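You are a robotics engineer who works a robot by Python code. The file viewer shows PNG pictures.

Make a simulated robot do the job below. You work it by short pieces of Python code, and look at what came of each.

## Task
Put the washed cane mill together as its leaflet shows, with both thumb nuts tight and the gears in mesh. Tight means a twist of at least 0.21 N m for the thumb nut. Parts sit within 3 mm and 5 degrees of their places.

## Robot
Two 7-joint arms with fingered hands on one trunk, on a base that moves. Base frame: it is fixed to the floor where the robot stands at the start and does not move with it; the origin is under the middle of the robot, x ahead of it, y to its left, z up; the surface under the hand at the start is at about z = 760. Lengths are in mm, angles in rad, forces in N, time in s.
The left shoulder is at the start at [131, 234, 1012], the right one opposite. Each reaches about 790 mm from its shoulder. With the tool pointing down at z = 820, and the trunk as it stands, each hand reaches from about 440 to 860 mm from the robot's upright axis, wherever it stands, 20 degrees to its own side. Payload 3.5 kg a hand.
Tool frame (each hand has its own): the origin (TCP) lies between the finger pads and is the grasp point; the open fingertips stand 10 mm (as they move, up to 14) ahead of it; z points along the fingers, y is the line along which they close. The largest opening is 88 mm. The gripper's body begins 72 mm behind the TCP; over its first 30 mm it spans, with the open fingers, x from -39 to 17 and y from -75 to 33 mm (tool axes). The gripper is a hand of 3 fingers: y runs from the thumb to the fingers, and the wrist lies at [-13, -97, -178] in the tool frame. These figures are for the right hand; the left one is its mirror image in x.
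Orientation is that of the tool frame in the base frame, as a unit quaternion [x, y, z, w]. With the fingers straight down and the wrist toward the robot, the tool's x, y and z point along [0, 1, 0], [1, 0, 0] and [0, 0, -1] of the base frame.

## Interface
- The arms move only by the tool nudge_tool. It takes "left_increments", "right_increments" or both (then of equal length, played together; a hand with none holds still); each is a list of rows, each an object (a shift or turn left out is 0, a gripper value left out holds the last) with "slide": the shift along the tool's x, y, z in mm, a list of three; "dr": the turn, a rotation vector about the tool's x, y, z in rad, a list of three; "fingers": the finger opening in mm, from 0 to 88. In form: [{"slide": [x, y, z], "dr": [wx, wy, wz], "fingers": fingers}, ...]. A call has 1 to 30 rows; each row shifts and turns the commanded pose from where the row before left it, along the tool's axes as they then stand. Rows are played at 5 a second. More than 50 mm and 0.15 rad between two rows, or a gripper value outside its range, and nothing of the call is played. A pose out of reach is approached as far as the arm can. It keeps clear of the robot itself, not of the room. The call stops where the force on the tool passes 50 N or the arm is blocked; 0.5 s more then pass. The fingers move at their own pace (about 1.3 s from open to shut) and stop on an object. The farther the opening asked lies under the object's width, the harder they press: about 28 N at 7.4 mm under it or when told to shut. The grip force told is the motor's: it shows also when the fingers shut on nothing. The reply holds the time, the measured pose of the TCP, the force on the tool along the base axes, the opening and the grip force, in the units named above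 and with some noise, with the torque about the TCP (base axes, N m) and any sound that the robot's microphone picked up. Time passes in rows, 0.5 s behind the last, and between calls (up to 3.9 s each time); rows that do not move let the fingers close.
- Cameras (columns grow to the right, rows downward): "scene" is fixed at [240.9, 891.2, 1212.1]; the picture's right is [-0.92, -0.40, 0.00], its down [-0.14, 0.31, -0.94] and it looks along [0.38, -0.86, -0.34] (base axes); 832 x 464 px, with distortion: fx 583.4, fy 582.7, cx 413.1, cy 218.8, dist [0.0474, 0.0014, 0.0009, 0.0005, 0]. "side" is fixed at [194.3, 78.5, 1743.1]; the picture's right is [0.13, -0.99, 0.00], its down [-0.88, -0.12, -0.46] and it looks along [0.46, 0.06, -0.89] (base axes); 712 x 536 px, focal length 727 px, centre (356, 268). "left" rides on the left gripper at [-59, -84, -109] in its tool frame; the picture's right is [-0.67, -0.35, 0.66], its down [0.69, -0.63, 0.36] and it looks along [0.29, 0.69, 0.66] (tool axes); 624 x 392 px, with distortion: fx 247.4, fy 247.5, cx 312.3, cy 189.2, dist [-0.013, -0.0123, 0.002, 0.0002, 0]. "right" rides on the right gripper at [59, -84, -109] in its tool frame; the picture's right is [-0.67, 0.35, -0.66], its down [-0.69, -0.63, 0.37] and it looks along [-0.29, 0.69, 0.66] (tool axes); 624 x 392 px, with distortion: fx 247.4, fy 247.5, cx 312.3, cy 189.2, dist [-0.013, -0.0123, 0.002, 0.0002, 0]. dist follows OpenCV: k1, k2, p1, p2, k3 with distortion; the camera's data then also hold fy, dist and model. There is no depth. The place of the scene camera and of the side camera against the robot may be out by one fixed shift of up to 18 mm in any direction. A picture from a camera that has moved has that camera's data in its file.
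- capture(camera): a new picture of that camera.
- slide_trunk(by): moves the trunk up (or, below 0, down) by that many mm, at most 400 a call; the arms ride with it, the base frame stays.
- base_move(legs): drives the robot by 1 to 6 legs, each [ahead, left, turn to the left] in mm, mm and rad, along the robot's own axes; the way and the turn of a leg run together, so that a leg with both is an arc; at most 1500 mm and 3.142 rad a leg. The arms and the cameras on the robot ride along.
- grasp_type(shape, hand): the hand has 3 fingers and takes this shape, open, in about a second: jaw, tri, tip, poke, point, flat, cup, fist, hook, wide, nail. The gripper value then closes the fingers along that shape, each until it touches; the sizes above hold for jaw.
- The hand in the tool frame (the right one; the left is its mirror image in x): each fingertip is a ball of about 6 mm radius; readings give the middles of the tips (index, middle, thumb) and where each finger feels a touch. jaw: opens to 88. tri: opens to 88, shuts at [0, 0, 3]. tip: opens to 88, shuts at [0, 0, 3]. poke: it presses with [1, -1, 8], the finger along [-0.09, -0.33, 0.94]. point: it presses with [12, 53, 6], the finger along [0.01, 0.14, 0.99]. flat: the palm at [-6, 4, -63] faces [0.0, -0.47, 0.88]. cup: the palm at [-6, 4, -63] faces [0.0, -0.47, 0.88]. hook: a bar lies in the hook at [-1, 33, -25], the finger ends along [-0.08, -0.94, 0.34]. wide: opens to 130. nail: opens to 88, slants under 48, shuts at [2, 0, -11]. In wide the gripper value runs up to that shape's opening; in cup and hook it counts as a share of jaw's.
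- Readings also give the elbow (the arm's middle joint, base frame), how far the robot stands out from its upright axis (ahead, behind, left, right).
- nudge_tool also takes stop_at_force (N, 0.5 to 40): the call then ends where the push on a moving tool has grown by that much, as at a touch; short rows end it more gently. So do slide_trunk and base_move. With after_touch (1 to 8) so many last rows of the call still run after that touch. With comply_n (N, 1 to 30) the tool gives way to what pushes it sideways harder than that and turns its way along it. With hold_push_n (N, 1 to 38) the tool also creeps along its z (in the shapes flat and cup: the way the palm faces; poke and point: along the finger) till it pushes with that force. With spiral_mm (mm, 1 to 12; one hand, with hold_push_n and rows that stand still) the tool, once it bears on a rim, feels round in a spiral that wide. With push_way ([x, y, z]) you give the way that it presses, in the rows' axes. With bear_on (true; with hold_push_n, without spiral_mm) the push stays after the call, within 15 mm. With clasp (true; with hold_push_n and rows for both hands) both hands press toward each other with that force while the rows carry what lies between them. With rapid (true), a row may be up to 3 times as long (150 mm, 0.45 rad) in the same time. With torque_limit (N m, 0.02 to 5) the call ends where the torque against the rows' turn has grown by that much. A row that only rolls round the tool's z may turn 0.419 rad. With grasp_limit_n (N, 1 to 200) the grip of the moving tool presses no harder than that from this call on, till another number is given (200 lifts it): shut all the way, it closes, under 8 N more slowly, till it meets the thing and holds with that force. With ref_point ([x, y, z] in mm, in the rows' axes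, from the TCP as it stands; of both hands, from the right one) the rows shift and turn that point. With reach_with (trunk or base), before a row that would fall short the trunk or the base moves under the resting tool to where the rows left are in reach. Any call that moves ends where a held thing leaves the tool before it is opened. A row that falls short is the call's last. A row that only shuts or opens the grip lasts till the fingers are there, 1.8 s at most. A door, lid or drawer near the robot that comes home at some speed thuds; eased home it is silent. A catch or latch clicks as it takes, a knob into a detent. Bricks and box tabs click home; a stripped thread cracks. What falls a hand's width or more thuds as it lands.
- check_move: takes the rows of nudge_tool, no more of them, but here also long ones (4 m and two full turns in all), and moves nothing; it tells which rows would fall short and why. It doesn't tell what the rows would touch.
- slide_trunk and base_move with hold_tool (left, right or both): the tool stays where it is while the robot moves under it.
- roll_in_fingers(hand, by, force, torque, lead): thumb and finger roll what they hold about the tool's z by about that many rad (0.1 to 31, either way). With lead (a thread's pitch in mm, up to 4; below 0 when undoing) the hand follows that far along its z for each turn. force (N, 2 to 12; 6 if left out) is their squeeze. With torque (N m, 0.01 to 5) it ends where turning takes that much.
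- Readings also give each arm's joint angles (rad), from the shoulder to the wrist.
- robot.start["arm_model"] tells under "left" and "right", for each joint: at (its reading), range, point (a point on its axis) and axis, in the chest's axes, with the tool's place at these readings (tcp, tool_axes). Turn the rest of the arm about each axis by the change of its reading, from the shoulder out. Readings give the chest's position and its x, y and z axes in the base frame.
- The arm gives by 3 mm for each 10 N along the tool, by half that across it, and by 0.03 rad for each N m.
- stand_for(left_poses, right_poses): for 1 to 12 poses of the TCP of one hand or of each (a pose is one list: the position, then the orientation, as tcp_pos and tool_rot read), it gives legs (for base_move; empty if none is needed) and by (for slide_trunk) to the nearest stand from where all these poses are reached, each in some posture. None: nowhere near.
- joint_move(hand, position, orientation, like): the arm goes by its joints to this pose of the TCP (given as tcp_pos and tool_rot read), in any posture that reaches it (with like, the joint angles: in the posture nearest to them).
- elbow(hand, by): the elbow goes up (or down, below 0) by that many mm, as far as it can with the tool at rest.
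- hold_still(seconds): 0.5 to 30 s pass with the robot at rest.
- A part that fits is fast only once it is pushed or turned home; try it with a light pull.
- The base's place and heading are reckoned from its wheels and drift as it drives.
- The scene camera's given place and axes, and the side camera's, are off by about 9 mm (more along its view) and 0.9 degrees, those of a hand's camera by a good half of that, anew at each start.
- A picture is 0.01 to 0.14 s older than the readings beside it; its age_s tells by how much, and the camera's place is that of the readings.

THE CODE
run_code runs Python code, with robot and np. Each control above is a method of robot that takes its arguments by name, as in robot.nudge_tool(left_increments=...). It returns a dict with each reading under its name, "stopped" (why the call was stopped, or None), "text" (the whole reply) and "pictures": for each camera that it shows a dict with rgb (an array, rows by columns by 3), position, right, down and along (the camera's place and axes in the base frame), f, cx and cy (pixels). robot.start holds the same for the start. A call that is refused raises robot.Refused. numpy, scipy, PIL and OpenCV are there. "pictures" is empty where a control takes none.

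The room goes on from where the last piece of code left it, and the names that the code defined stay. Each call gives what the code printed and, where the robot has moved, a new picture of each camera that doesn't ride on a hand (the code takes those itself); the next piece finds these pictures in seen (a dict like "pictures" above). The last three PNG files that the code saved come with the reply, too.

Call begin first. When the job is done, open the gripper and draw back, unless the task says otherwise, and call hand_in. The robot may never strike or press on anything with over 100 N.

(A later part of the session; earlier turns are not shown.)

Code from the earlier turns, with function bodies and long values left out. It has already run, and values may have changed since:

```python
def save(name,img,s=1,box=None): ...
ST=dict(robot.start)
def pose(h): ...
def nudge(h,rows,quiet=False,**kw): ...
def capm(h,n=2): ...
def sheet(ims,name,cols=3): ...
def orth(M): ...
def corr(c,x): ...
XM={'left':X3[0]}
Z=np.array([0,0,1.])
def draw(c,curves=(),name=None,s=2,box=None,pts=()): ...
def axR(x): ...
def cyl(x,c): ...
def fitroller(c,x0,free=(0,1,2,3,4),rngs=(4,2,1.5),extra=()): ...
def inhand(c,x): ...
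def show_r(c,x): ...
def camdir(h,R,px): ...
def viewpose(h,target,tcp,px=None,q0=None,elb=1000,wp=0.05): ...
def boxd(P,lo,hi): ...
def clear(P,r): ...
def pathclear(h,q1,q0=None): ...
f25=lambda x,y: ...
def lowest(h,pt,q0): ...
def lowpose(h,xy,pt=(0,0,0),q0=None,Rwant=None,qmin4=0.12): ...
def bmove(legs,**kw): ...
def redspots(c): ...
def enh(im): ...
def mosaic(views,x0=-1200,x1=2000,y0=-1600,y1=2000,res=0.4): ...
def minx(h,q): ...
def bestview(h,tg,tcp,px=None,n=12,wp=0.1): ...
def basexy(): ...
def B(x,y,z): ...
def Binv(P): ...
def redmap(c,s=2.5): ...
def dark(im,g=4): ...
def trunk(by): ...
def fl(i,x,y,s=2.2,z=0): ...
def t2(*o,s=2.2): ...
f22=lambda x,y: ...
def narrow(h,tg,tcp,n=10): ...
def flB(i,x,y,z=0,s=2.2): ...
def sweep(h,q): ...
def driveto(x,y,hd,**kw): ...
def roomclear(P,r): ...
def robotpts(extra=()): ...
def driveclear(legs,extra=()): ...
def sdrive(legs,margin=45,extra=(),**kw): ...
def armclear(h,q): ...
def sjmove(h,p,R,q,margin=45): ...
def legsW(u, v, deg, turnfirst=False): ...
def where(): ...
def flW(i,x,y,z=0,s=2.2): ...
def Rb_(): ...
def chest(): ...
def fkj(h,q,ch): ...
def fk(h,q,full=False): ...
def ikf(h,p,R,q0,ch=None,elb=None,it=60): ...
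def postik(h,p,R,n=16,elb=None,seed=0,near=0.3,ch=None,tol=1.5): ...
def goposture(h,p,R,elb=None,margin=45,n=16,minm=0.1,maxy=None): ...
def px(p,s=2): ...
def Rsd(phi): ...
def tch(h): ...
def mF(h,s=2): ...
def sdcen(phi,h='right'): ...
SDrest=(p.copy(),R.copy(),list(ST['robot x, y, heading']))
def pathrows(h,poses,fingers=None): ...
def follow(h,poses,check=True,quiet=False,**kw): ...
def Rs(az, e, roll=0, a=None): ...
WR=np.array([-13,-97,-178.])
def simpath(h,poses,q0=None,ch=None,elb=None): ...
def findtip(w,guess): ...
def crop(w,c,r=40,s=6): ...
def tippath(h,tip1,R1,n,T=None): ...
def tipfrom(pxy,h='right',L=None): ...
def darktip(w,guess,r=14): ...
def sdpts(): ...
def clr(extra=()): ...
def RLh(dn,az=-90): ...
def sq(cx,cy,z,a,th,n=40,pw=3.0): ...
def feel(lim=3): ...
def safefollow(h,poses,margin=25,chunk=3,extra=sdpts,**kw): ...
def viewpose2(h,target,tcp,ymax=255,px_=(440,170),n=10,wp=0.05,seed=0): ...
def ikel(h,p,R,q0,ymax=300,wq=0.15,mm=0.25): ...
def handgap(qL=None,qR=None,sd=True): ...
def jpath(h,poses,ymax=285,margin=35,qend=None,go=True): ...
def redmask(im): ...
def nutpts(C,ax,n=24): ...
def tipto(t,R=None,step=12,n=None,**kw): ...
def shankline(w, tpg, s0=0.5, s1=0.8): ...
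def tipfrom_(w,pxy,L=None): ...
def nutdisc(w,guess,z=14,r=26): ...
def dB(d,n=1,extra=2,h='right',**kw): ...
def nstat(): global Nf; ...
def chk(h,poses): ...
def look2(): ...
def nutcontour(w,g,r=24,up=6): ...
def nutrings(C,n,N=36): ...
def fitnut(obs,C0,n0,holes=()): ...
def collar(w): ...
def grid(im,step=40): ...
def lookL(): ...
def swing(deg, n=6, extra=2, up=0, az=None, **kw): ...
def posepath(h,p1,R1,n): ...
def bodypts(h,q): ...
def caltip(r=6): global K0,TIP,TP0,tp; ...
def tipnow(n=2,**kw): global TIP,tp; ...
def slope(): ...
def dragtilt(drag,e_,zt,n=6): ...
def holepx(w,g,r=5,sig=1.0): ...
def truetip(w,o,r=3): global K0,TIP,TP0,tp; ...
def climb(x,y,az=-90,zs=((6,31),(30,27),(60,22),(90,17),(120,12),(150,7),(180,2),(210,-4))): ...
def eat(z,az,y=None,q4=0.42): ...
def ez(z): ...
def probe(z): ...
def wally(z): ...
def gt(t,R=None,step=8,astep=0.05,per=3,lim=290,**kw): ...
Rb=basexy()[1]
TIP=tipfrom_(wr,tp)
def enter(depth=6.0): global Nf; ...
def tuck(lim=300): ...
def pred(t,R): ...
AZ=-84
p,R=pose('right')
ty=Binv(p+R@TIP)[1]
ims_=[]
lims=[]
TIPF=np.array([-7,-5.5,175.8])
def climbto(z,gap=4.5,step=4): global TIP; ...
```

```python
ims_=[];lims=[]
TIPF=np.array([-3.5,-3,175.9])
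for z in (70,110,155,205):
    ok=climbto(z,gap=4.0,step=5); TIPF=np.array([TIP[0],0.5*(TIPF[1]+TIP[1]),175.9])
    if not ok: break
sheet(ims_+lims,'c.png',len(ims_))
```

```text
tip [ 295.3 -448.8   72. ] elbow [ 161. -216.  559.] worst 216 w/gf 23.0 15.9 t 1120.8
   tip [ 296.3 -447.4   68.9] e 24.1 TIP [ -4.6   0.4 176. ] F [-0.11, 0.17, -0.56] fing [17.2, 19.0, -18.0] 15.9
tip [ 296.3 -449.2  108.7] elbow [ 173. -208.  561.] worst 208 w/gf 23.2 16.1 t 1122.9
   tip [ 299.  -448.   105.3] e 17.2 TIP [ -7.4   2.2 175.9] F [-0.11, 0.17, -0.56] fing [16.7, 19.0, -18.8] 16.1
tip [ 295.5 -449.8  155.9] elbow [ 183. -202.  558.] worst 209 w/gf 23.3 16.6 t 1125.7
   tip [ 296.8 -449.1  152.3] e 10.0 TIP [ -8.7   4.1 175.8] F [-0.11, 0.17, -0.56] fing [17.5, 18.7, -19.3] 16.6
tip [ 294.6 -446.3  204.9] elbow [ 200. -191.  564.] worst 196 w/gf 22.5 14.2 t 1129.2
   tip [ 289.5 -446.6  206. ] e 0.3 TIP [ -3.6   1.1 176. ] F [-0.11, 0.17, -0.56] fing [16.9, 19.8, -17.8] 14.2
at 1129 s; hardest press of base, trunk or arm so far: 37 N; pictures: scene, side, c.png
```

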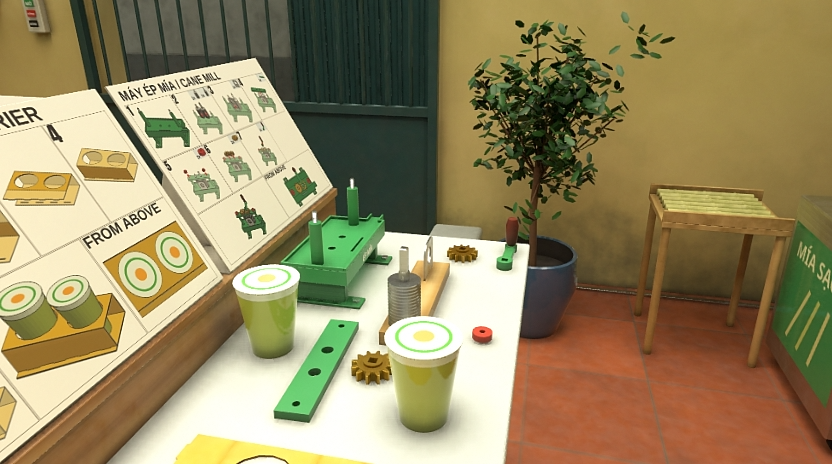

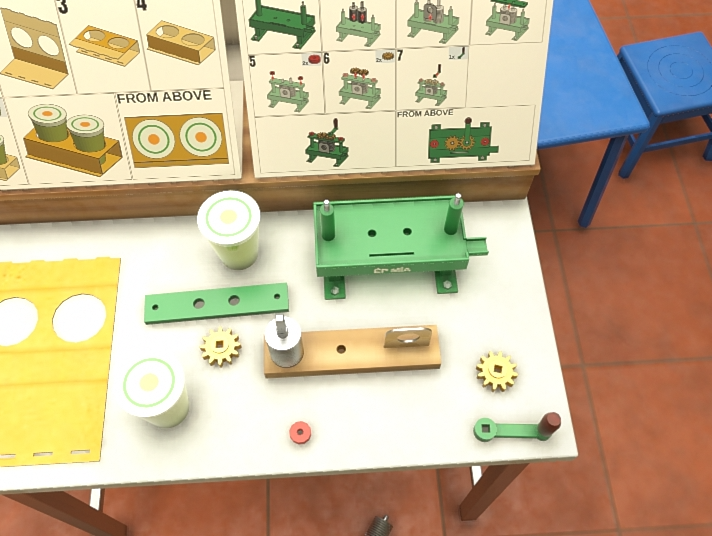

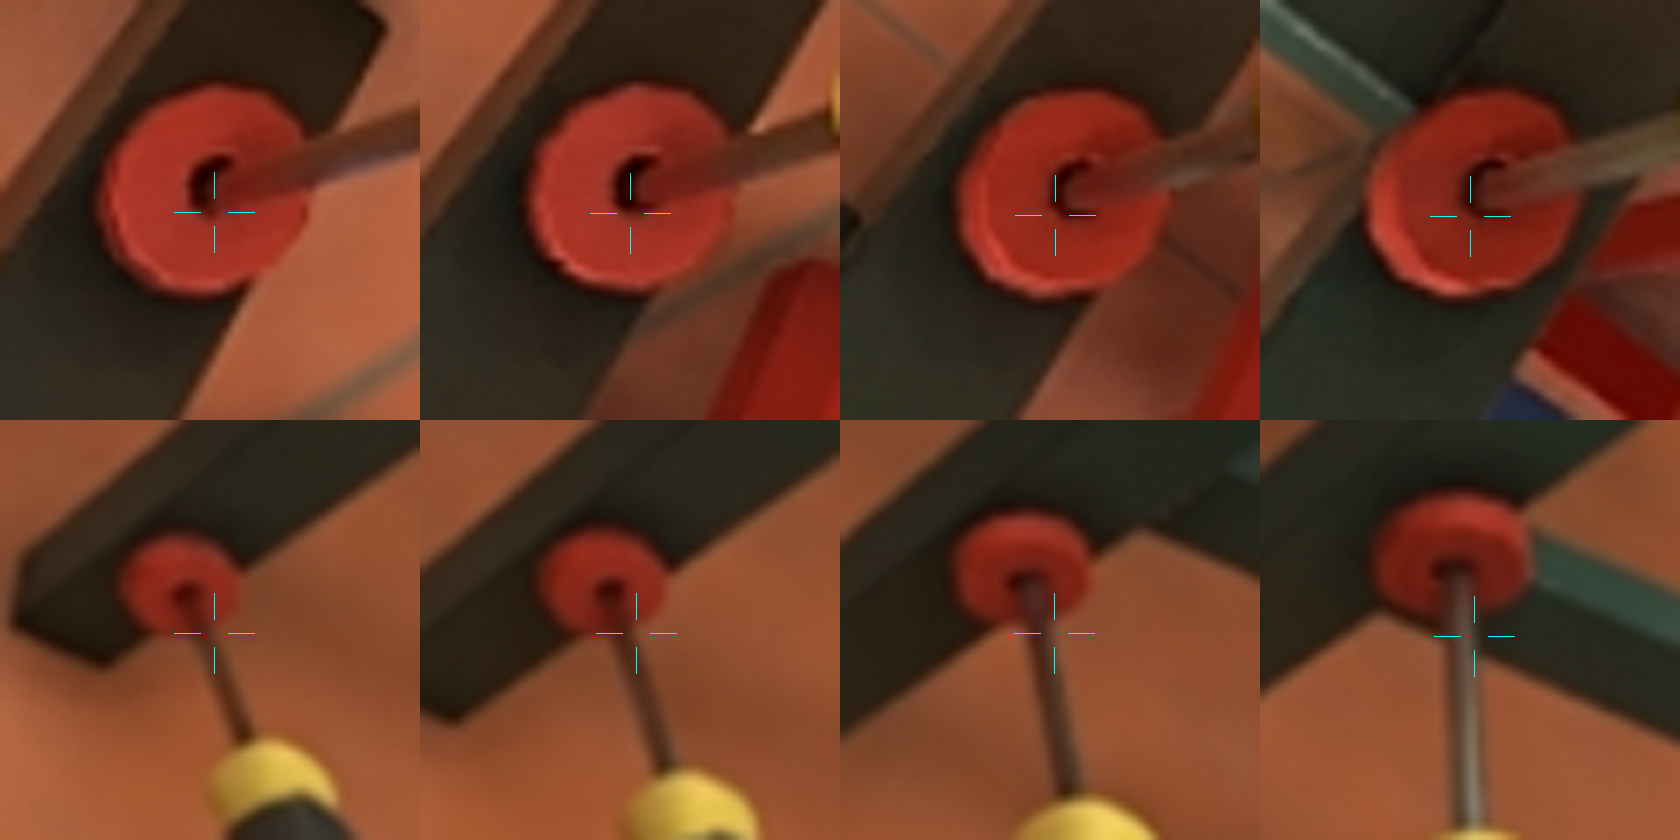

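```python
ims_=[];lims=[]
def ez(z): return float(np.interp(z,[6,40,80,120,160,200,240,280,320,370,420,470],[36,28.5,21,14,7.5,1,-5,-11,-17,-25,-33,-41]))
def wally(z): return float(np.interp(z,[0,80,200,320,470],[-455,-454,-452.5,-452,-452]))
TIPF=np.array([-4.5,1.5,175.9]); TIP=TIPF.copy()
print(chk('right',[(B(295.6,wally(z)+4,z)-Rs(AZ,ez(z),0)@TIP,Rs(AZ,ez(z),0)) for z in (240,280,320,370,420,470)]))
for z in (260,320,390):
    ok=climbto(z,gap=3.5,step=8); TIPF=np.array([TIP[0],0.5*(TIPF[1]+TIP[1]),175.9])
    if not ok: break
sheet(ims_+lims,'c.png',len(ims_)); print(ST['right_joint angles'])
```

```text
ok
tip [ 295.3 -449.6  260.1] elbow [ 196. -197.  565.] worst 197 w/gf 22.9 14.5 t 1131.2
   tip [ 294.  -449.9  258.9] e -7.1 TIP [ -3.2   2.7 176. ] F [-0.11, 0.17, -0.56] fing [16.9, 20.2, -18.2] 14.5
STOP stopped in row 5 (right hand): the arm was blocked (arm near the robot's body); the commanded pose is now the measured one
   tip [ 294.2 -450.4  282. ] e -10.4 TIP [ -1.6   3.5 176. ] F [-0.11, 0.17, -0.56] fing [16.9, 20.2, -18.2] 14.8
[0.576, -0.024, -0.707, 0.543, -0.093, -1.946, 0.253]
at 1133 s; hardest press of base, trunk or arm so far: 37 N; pictures: scene, side, c.png
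```

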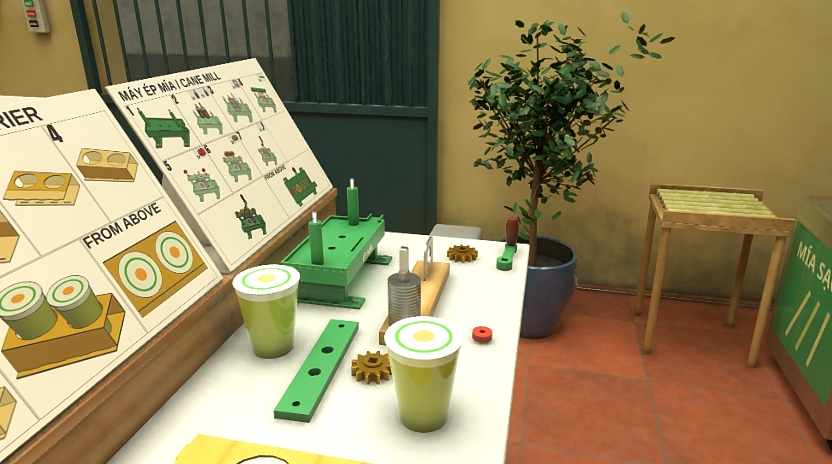

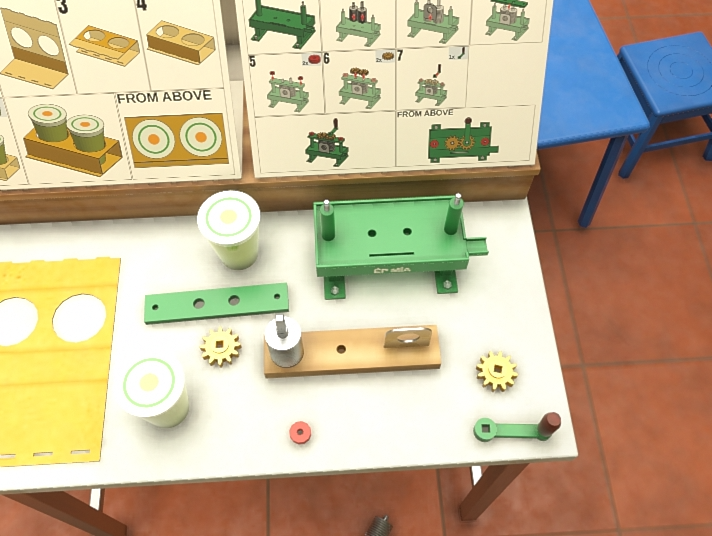

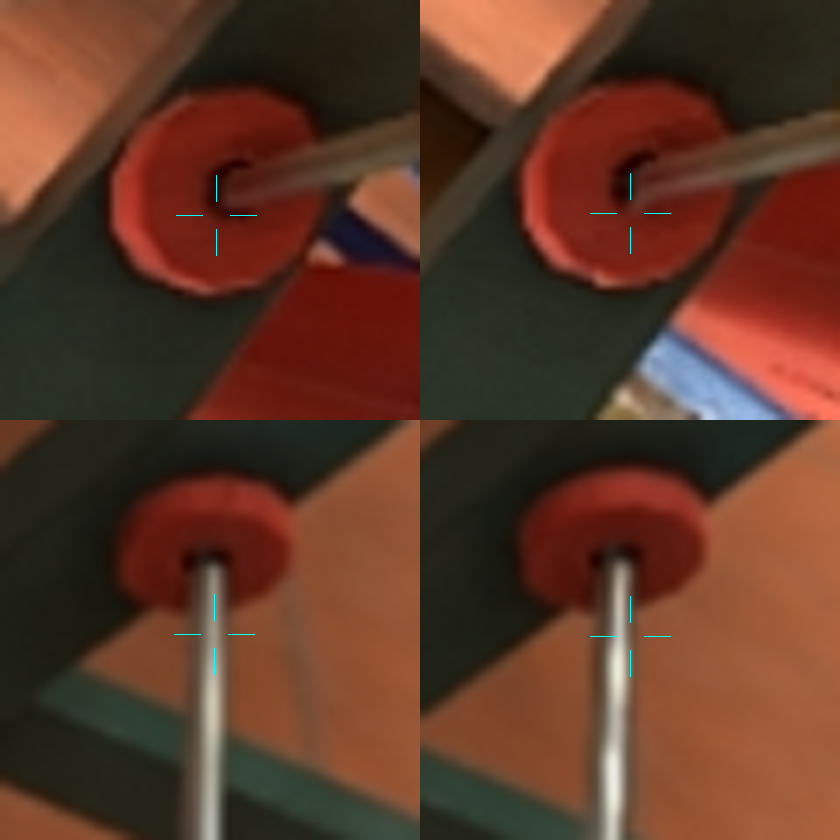

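```python
ims_=[];lims=[]
def ez(z): return float(np.interp(z,[282,310,350,400,460,520],[-9,-11,-17.5,-25.5,-35,-45]))
AZ=-91
TIPF=np.array([-2,2.5,175.9]); TIP=TIPF.copy()
for z in (310,350,400,460,520): print(z,pred(B(295.6,wally(z)+4,z),Rs(AZ,ez(z),0)))
print(chk('right',[(B(295.6,wally(z)+4,z)-Rs(AZ,ez(z),0)@TIP,Rs(AZ,ez(z),0)) for z in (310,350,400,460,520)]))
for z in (312,380,450):
    ok=climbto(z,gap=3.5,step=9); TIPF=np.array([TIP[0],0.5*(TIPF[1]+TIP[1]),175.9])
    if not ok: break
sheet(ims_+lims,'c.png',len(ims_)); print(ST['right_joint angles'])
```

```text
310 (0.0, array([ 191., -204.,  563.]), (119, 'benchitems'), 119)
350 (0.0, array([ 188., -196.,  563.]), (119, 'benchitems'), 119)
400 (0.0, array([ 182., -192.,  564.]), (119, 'benchitems'), 120)
460 (0.0, array([ 168., -191.,  564.]), (119, 'benchitems'), 122)
520 (0.0, array([ 153., -198.,  563.]), (105, 'benchlegFR'), 129)
ok
tip [ 295.2 -449.2  313.6] elbow [ 178. -208.  564.] worst 208 w/gf 22.9 14.9 t 1134.6
   tip [ 296.2 -449.8  310.6] e -9.8 TIP [ -3.    5.6 175.9] F [-0.11, 0.17, -0.56] fing [16.9, 20.2, -18.2] 14.9
tip [ 294.8 -448.1  378.8] elbow [ 189. -202.  564.] worst 202 w/gf 23.4 15.7 t 1136.9
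   tip [ 275.3 -419.7  423.6] e -38.9 TIP [ 17.3 -48.1 168.2] F [-0.11, 0.17, -0.56] fing [16.9, 19.2, -17.8] 15.7
STOP stopped in row 4 (right hand): the force on the tool changed by as much as was asked; the commanded pose now lies on the row's line, as far along as the tool got
   tip [ 290.9 -431.7  434.1] e -36.5 TIP [ 12.9 -36.9 171.5] F [-0.11, 0.17, -0.56] fing [16.6, 19.2, -17.6] 16.2
[0.473, 0.021, -0.541, 0.892, -0.035, -2.447, 0.298]
at 1139 s; hardest press of base, trunk or arm so far: 37 N; pictures: scene, side, c.png
```

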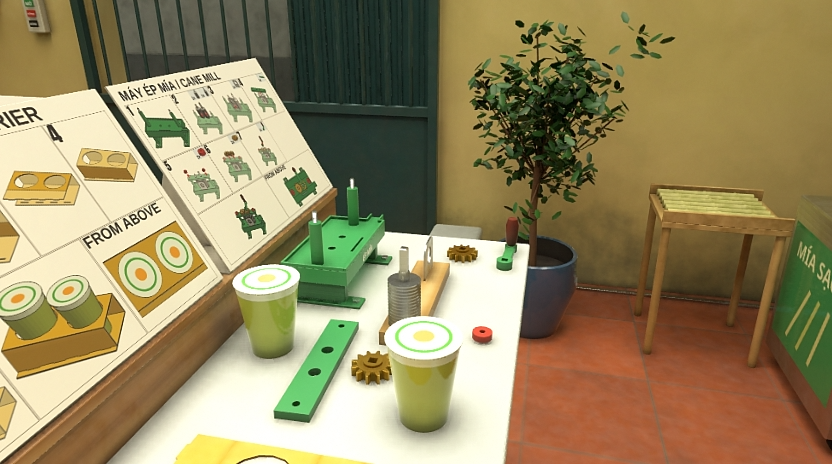

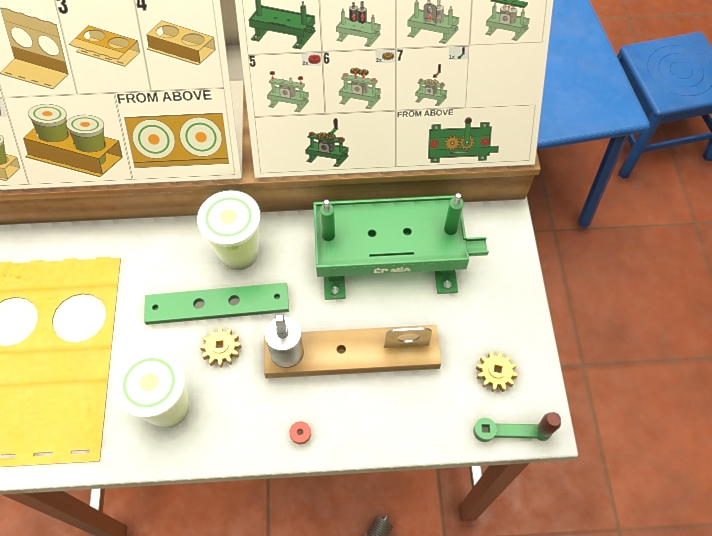

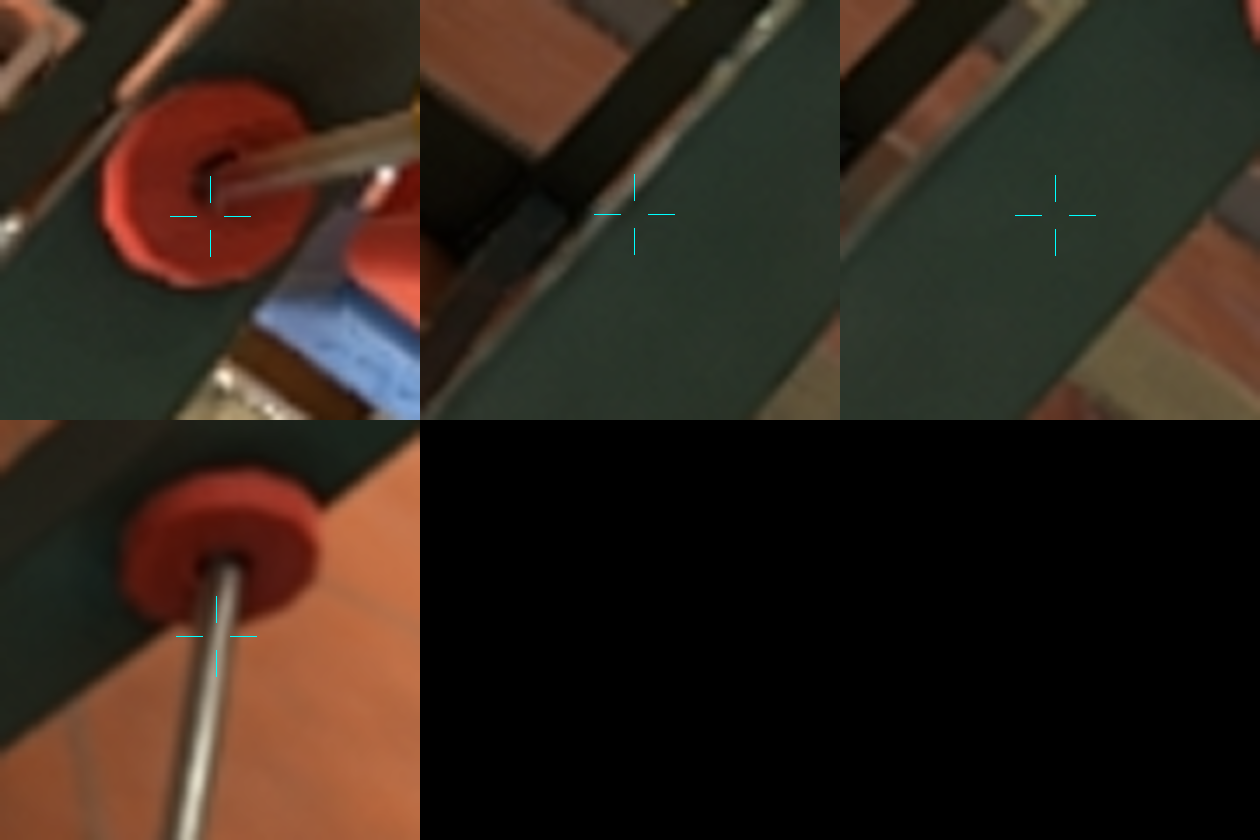

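```python
wr=capm('right',2); wl=capm('left',2); save('a.png',wr['rgb'],2); save('b.png',wl['rgb'],2); tch('right'); print(ST['right_ft_force'])
```

```text
tips [[4.8, 16.6, 2.4], [-9.8, 19.2, 2.9], [-1.3, -17.6, 2.4]] touch [[1.7, 14.3, 3.8], [-9.3, 16.7, 3.5], [-0.8, -14.3, 2.6]] meanF [-0.11, 0.17, -0.56] w 23.4 gf 16.2
[1.6, 1.1, -0.8]
at 1139 s; hardest press of base, trunk or arm so far: 37 N; pictures: a.png, b.png
```

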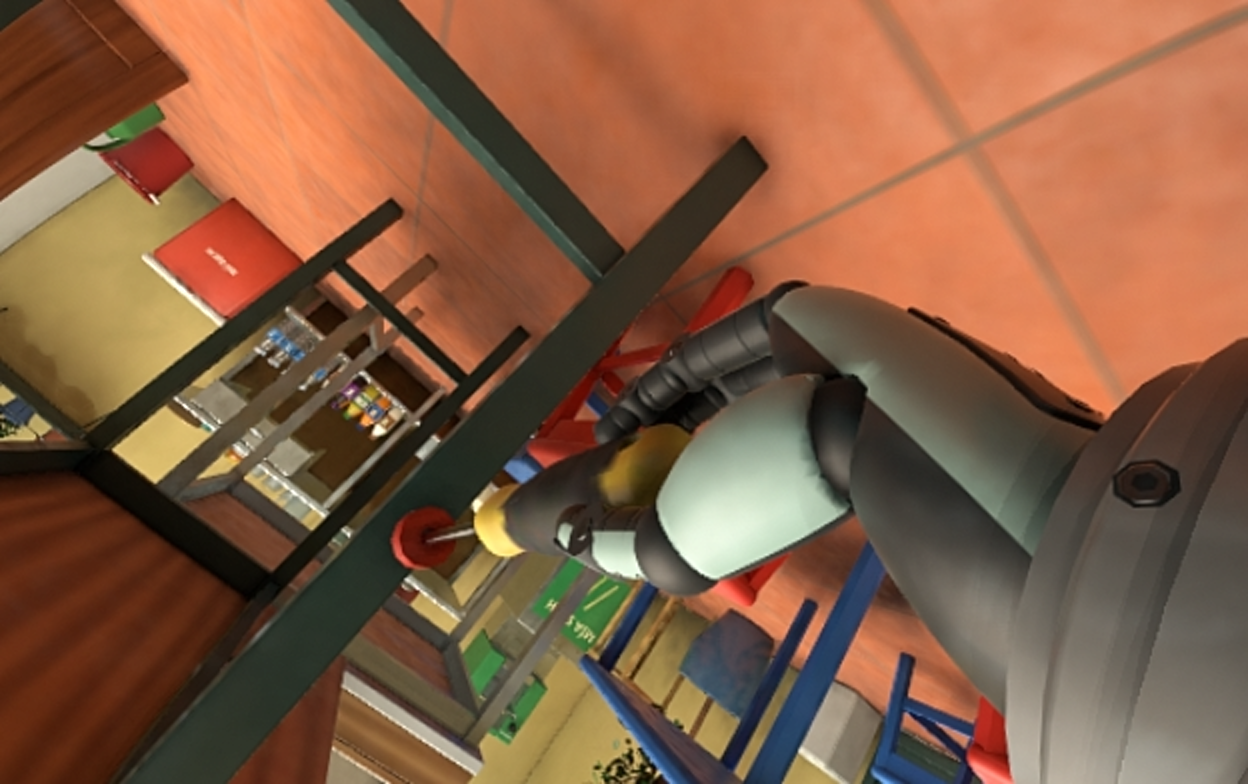

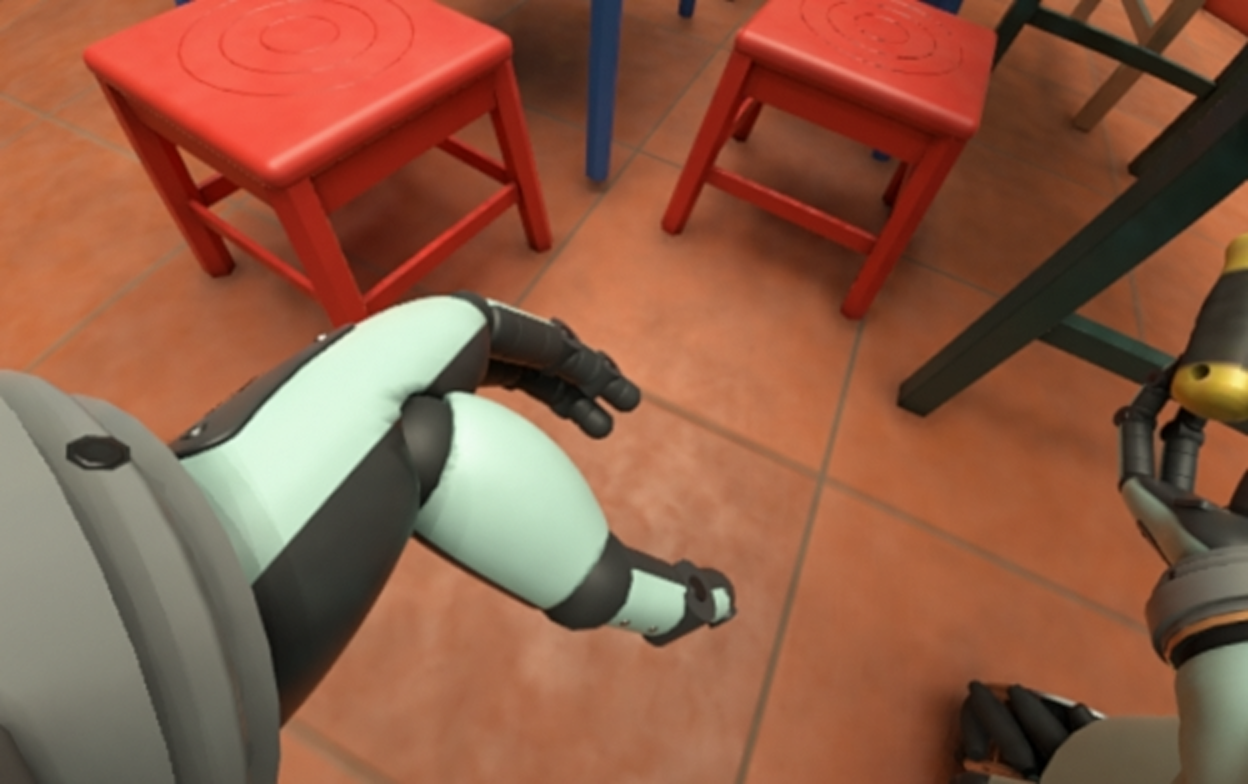

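```python
ims_=[];lims=[]
TIP=tipfrom_(wr,np.array([208,271.])); p,R=pose('right'); t=Binv(p+R@TIP); print(TIP,t,slope())
tp=np.array([208,271.])
ok=gt(B(t[0],t[1]+3,t[2]+12),Rs(AZ,slope()-2,0),step=6,per=6,lim=305)
ok=gt(B(t[0]+3,t[1]+8,t[2]+70),Rs(-88,-34,0),step=10,per=6,lim=305,stop_at_force=3)
wr=capm('right',2); save('a.png',wr['rgb'],4,box=(140,190,400,330)); print(ST['right_joint angles']); tch('right')
# plan the way out to a carrying pose
q=np.array(ST['right_joint angles']); p,R=pose('right'); print(Binv(p),Binv(p+R@WR))
for pB,az,e_ in [((350,-290,410),-75,-36),((430,-270,470),-50,-38),((490,-230,540),-25,-42),((500,-200,600),-5,-45)]:
    R_=Rs(az,e_,0); q,er,el=ikel('right',B(*pB),R_,q,ymax=275); print(pB,q,er,el,armclear('right',q),round(handgap(qR=q)),Binv(B(*pB)+R_@TIP).round(0))
```

```text
[  0.12   9.19 175.75] [ 303.58 -454.48  393.77] -21.418670820515274
tip [ 303.5 -450.   408.2] elbow [ 172. -210.  563.] worst 210 w/gf 23.3 16.9 t 1139.7
STOP stopped in row 2 (right hand): the arm was blocked (arm near the robot's body); the commanded pose is now the measured one
[0.499, -0.003, -0.483, 0.855, -0.052, -2.496, 0.333]
   tips [[4.8, 16.6, 2.4], [-9.8, 19.2, 2.9], [-1.3, -17.6, 2.4]] touch [[1.9, 14.1, 2.7], [-9.2, 17.4, 3.6], [-1.0, -14.2, 1.6]] meanF [-0.11, 0.17, -0.56] w 23.3 gf 16.3
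[ 305.87 -289.8   338.8 ] [321.37 -87.32 343.64]
(350, -290, 410) [ 0.42  0.1  -0.6   1.11 -0.27 -2.61  0.16] 0.0 [ 150. -242.  561.] (np.float64(116.48958607621285), 'bench') 125 [ 387. -428.  513.]
(430, -270, 470) [ 0.32  0.2  -0.6   1.45 -0.98 -1.97 -0.52] 0.0 [ 123. -275.  566.] (np.float64(93.11766581967012), 'bench') 124 [ 519. -376.  578.]
(490, -230, 540) [ 0.19  0.17 -0.45  1.73 -1.57 -1.2  -0.89] 0.0 [  84. -275.  573.] (np.float64(91.56662749364571), 'bench') 118 [ 609. -285.  658.]
(500, -200, 600) [ 0.07  0.16 -0.33  1.98 -1.98 -0.62 -0.89] 0.0 [  48. -275.  586.] (np.float64(89.82685287133387), 'bench') 124 [ 624. -211.  724.]
at 1140 s; hardest press of base, trunk or arm so far: 37 N; pictures: scene, side, a.png
```

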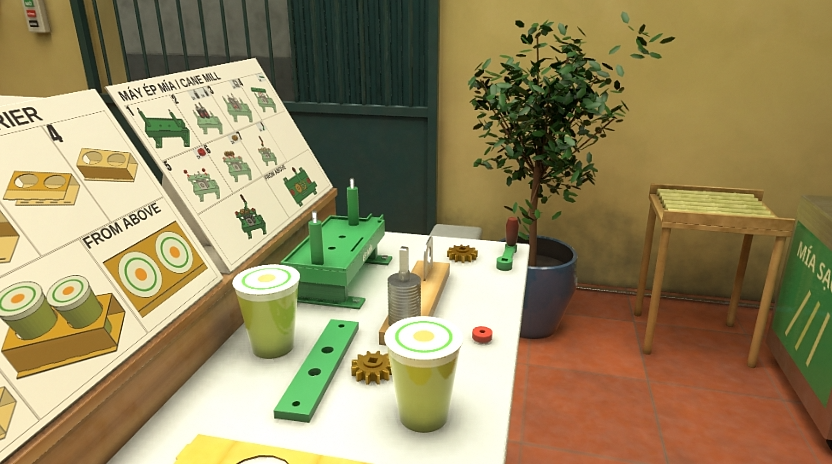

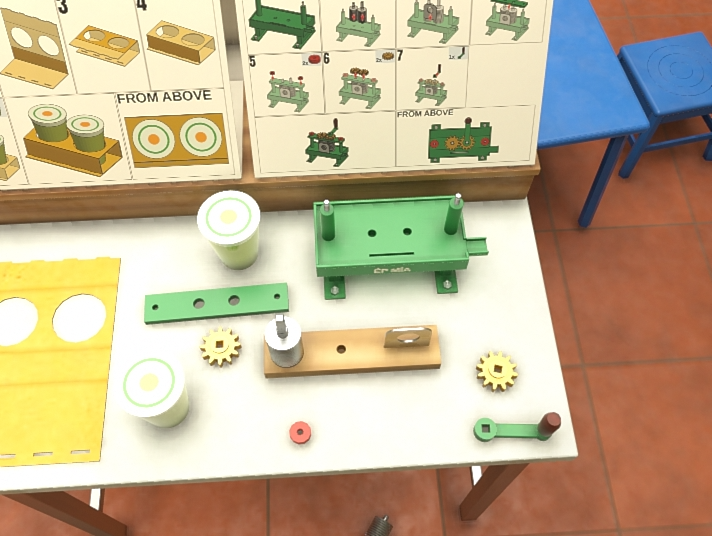

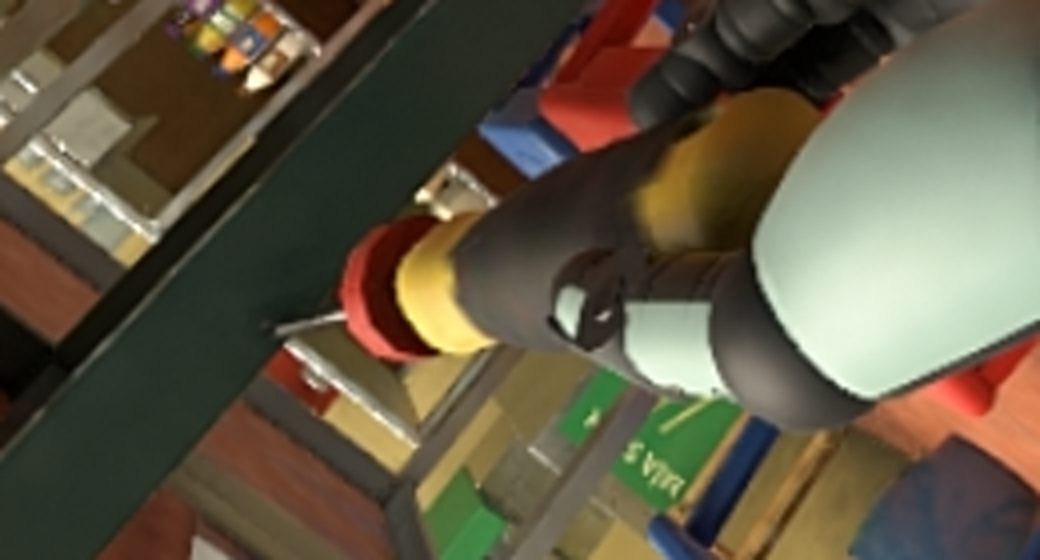

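```python
for qn in ([0.45,0.12,-0.3,1.6,0.7,-1.3,0.4],[0.6,0.12,-0.3,1.5,0.9,-1.3,0.4]):
    qn=np.array(qn); p,R,ps=fk('left',qn,True); print(Binv(p),Binv(ps[3]),Binv(ps[5]),(Rb.T@R).round(2).tolist(),armclear('left',qn))
print(SDrest)
```

```text
[435.99  57.14 319.83] [166.22 256.92 560.74] [422.31 139.09 505.  ] [[0.35, 0.86, -0.37], [0.89, -0.43, -0.16], [-0.3, -0.27, -0.92]] (np.float64(41.86760551977318), 'scooter')
[473.86  13.41 348.47] [212.79 248.73 563.2 ] [467.71 123.82 518.65] [[0.35, 0.85, -0.4], [0.82, -0.48, -0.3], [-0.45, -0.23, -0.87]] (np.float64(49.7214149120623), 'scooter')
(array([1176.6,  904.2,  755.6]), array([[ 0.5 ,  0.19, -0.84],
       [ 0.09, -0.98, -0.16],
       [-0.86, -0.  , -0.51]]), [1298.3, 1354.9, -1.385])
at 1140 s; hardest press of base, trunk or arm so far: 37 N; pictures: none, as the robot has not moved
```

```python
qn=np.array([0.5,0.12,-0.3,1.55,0.8,-1.3,0.4]); p_,R_=fk('left',qn)
try: q2=jpath('left',posepath('left',p_,orth(R_),2),ymax=258,margin=20,qend=qn)
except robot.Refused as e: print(e)
p,R=pose('right')
r=follow('right',[(p+Rb@[12,4,4],Rs(-88,slope()+1,0))],quiet=True); print(r and r['stopped'])
try: q_=jpath('right',[(B(350,-280,380),Rs(-72,-27,0)),(B(430,-260,450),Rs(-48,-32,0)),(B(490,-210,530),Rs(-20,-38,0))],ymax=270)
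except robot.Refused as e: print(e)
tch('right'); wr=capm('right',2); save('a.png',wr['rgb'],2); print(driveclear([[-465,0,0]],sdpts()))
```

```text
wp 0 [ 0.85  0.22 -0.56  1.21  1.15 -1.15  0.45] 0.0 [289. 256. 583.] 41 scooter gap 93
  wp 1 [ 0.5   0.12 -0.3   1.55  0.8  -1.3   0.4 ] 0.0 [182. 254. 561.] 41 scooter gap 104
left t 1143.5 B [443.  38. 326.] elbow [191. 281. 565.] q [0.524, 0.218, -0.407, 1.574, 0.831, -1.251, 0.497] w 58.5 gf 0.1
None
  wp 0 [ 0.45  0.14 -0.74  1.12 -0.12 -2.53  0.15] 0.0 [ 157. -252.  560.] 110 bench gap 112
  wp 1 [ 0.31  0.18 -0.61  1.45 -0.97 -1.88 -0.57] 0.0 [ 117. -270.  565.] 97 bench gap 104
  wp 2 [ 0.16  0.15 -0.46  1.76 -1.6  -1.07 -0.95] 0.0 [  74. -270.  575.] 95 bench gap 123
right t 1148.1 B [ 490. -211.  529.] elbow [  71. -274.  580.] q [0.154, 0.162, -0.464, 1.775, -1.581, -1.087, -0.965] w 23.0 gf 15.2
   tips [[6.0, 15.2, 3.1], [-10.1, 19.8, 3.3], [1.3, -16.4, 2.2]] touch [[2.5, 13.4, 3.3], [-9.0, 16.8, 3.0], [-0.7, -12.4, 1.7]] meanF [-0.11, 0.17, -0.56] w 23.0 gf 15.2
(21, 'scooter', 0, array([193., 278., 563.]))
at 1148 s; hardest press of base, trunk or arm so far: 37 N; pictures: scene, side, a.png
```

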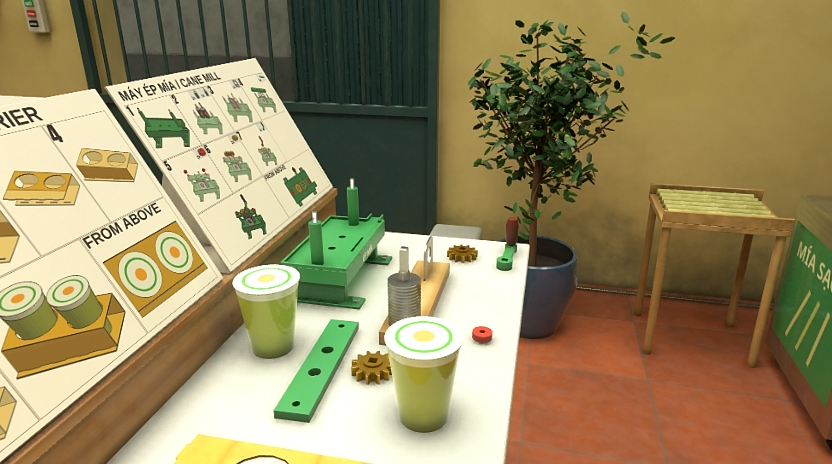

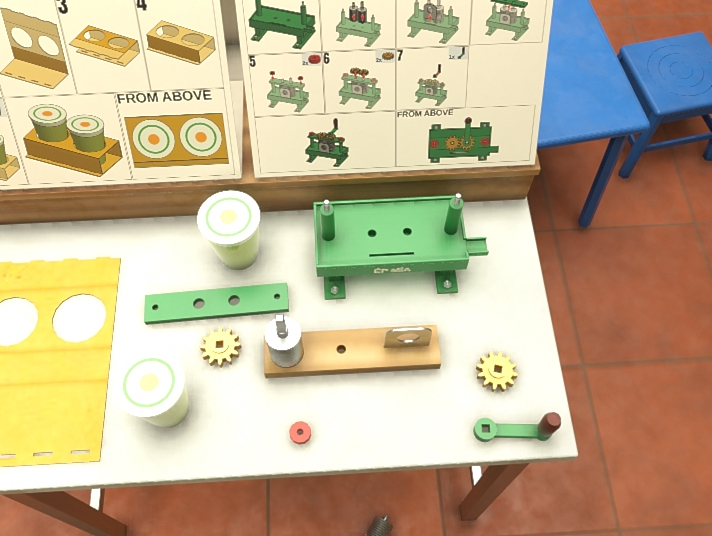

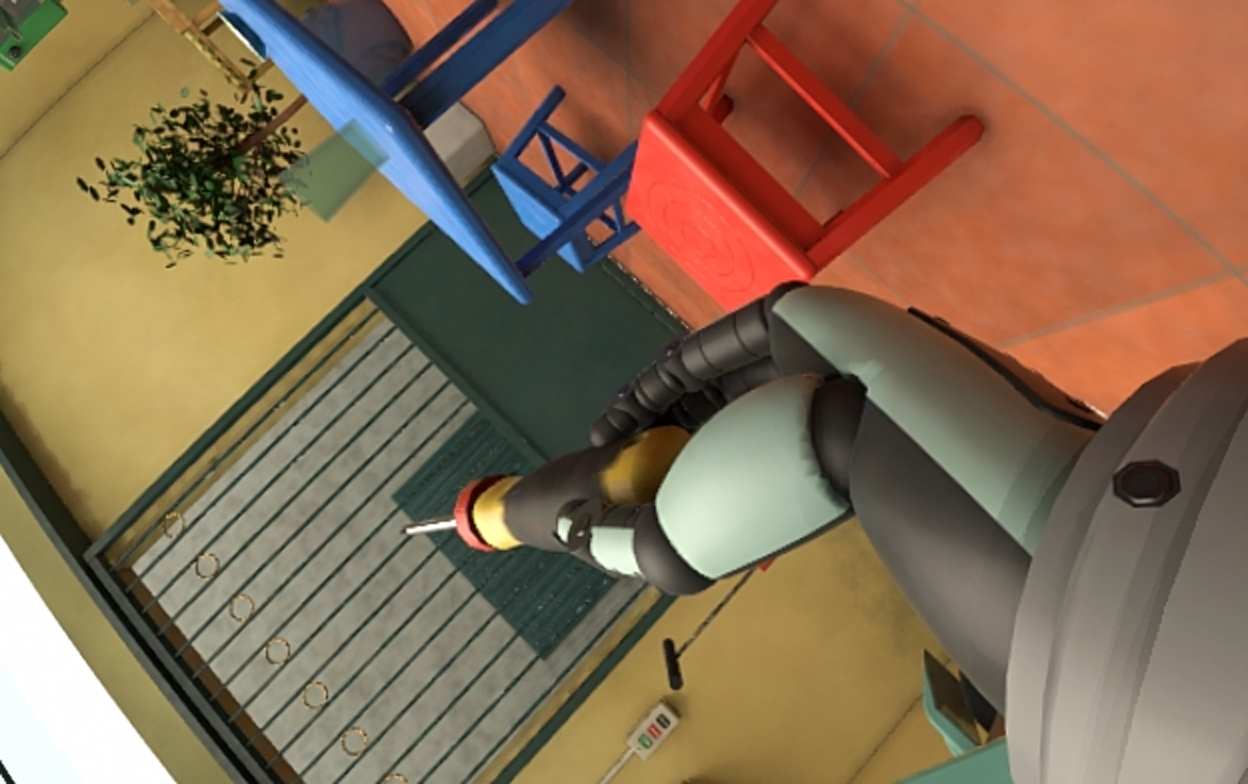

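```python
def brighttip(w,g): return np.array(g,float)
tp=np.array([202.0,265.0]); TIP=tipfrom_(wr,tp); G0=np.array([-6.5,0,3.]); print(TIP,sdcen(0))
pr,Rr=pose('right'); aW=Rr@(TIP-G0); aW/=np.linalg.norm(aW); s_=(42-3)/(TIP[2]-3); g=pr+Rr@(G0*(1-s_)+TIP*s_)
zL=np.cross(aW,Z); zL/=np.linalg.norm(zL); xL=-aW; RL=np.c_[xL,np.cross(zL,xL),zL]; print(Rb.T@RL)
pre=g-zL*75
for x in postik('left',pre,RL,n=12)[:5]: print(x[1],round(x[2],2),Binv(x[3]),armclear('left',x[1]),round(handgap(qL=x[1])))
q=np.array(ST['left_joint angles'])
for p_,R_ in posepath('left',pre,RL,4):
    q,er,el=ikel('left',p_,R_,q,ymax=250); print(Binv(p_).round(0),q,er,el,round(handgap(qL=q)))
print(ikel('left',g,RL,q,ymax=250))
```

```text
[  9.23   8.93 175.47] [-6.8  1.  19.1]
[[-0.71  0.55 -0.45]
 [ 0.35 -0.27 -0.89]
 [-0.61 -0.79  0.  ]]
[ 1.06  0.1  -0.38  1.3   1.55 -1.33  1.63] 0.5 [340.24 204.65 610.04] (np.float64(20.233737377427815), 'scooter') 56
[ 1.97  0.47 -2.07  1.31 -2.2  -0.45 -0.01] 0.49 [486.5  224.84 824.16] (np.float64(20.233737377427815), 'scooter') 56
[ 1.49  0.52 -1.29  1.32 -1.2   0.54 -2.07] 0.92 [441.55 276.78 713.72] (np.float64(17.313571690014214), 'scooter') 56
[ 1.71  0.55 -1.64  1.32 -0.43  0.36 -2.5 ] 0.5 [468.64 264.92 765.52] (np.float64(20.1213989677899), 'scooter') 56
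[ 1.26  0.39 -0.88  1.31 -1.76  0.87 -2.02] 0.79 [398.94 263.63 656.58] (np.float64(20.233737377427815), 'scooter') 56
[471. -10. 384.] [ 0.67  0.14 -0.33  1.52  1.07 -1.48  0.8 ] 0.0 [235. 250. 566.] 127
[500. -57. 441.] [ 0.8   0.08 -0.27  1.45  1.25 -1.59  1.11] 0.0 [271. 223. 576.] 94
[ 528. -105.  498.] [ 0.92  0.02 -0.23  1.37  1.38 -1.58  1.38] 0.0 [301. 199. 590.] 80
[ 556. -152.  555.] [ 1.02 -0.04 -0.19  1.29  1.44 -1.5   1.62] 0.0 [321. 172. 605.] 56
(array([ 1.03, -0.12, -0.35,  1.26,  1.32, -1.31,  1.65]), 0.0, array([314., 147., 609.]))
at 1148 s; hardest press of base, trunk or arm so far: 37 N; pictures: none, as the robot has not moved
```

```python
try: q2=jpath('left',posepath('left',pre,RL,3),ymax=245,margin=15)
except robot.Refused as e: print(e)
tch('right')
wl=capm('left',3); wr=capm('right',3); pr,Rr=pose('right')
ax=np.array([pr+Rr@(G0*(1-s)+TIP*s) for s in np.linspace(-0.2,1,25)])
draw(corr(wl,XM['left']),[ax,[g]],'c1.png'); draw(corr(wr,XM['right']),[ax,[g]],'c2.png')
```

```text
wp 0 [ 0.72  0.13 -0.31  1.5   1.13 -1.52  0.91] 0.0 [249. 242. 569.] 20 scooter gap 117
  wp 1 [ 0.89  0.05 -0.25  1.4   1.35 -1.58  1.29] 0.0 [293. 210. 585.] 56 scooter gap 86
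  wp 2 [ 1.02 -0.03 -0.22  1.29  1.46 -1.48  1.62] 0.0 [323. 177. 605.] 60 scooter gap 56
left t 1151.4 B [ 556. -153.  556.] elbow [321. 180. 606.] q [1.014, -0.033, -0.218, 1.309, 1.449, -1.487, 1.635] w 58.5 gf 0.2
   tips [[5.8, 15.0, 3.3], [-10.1, 19.8, 3.3], [0.4, -17.2, 1.5]] touch [[2.3, 14.4, 4.9], [-8.7, 18.6, 3.2], [-0.6, -13.8, 1.5]] meanF [-0.11, 0.17, -0.56] w 23.1 gf 15.8
at 1151 s; hardest press of base, trunk or arm so far: 37 N; pictures: scene, side, c1.png, c2.png
```

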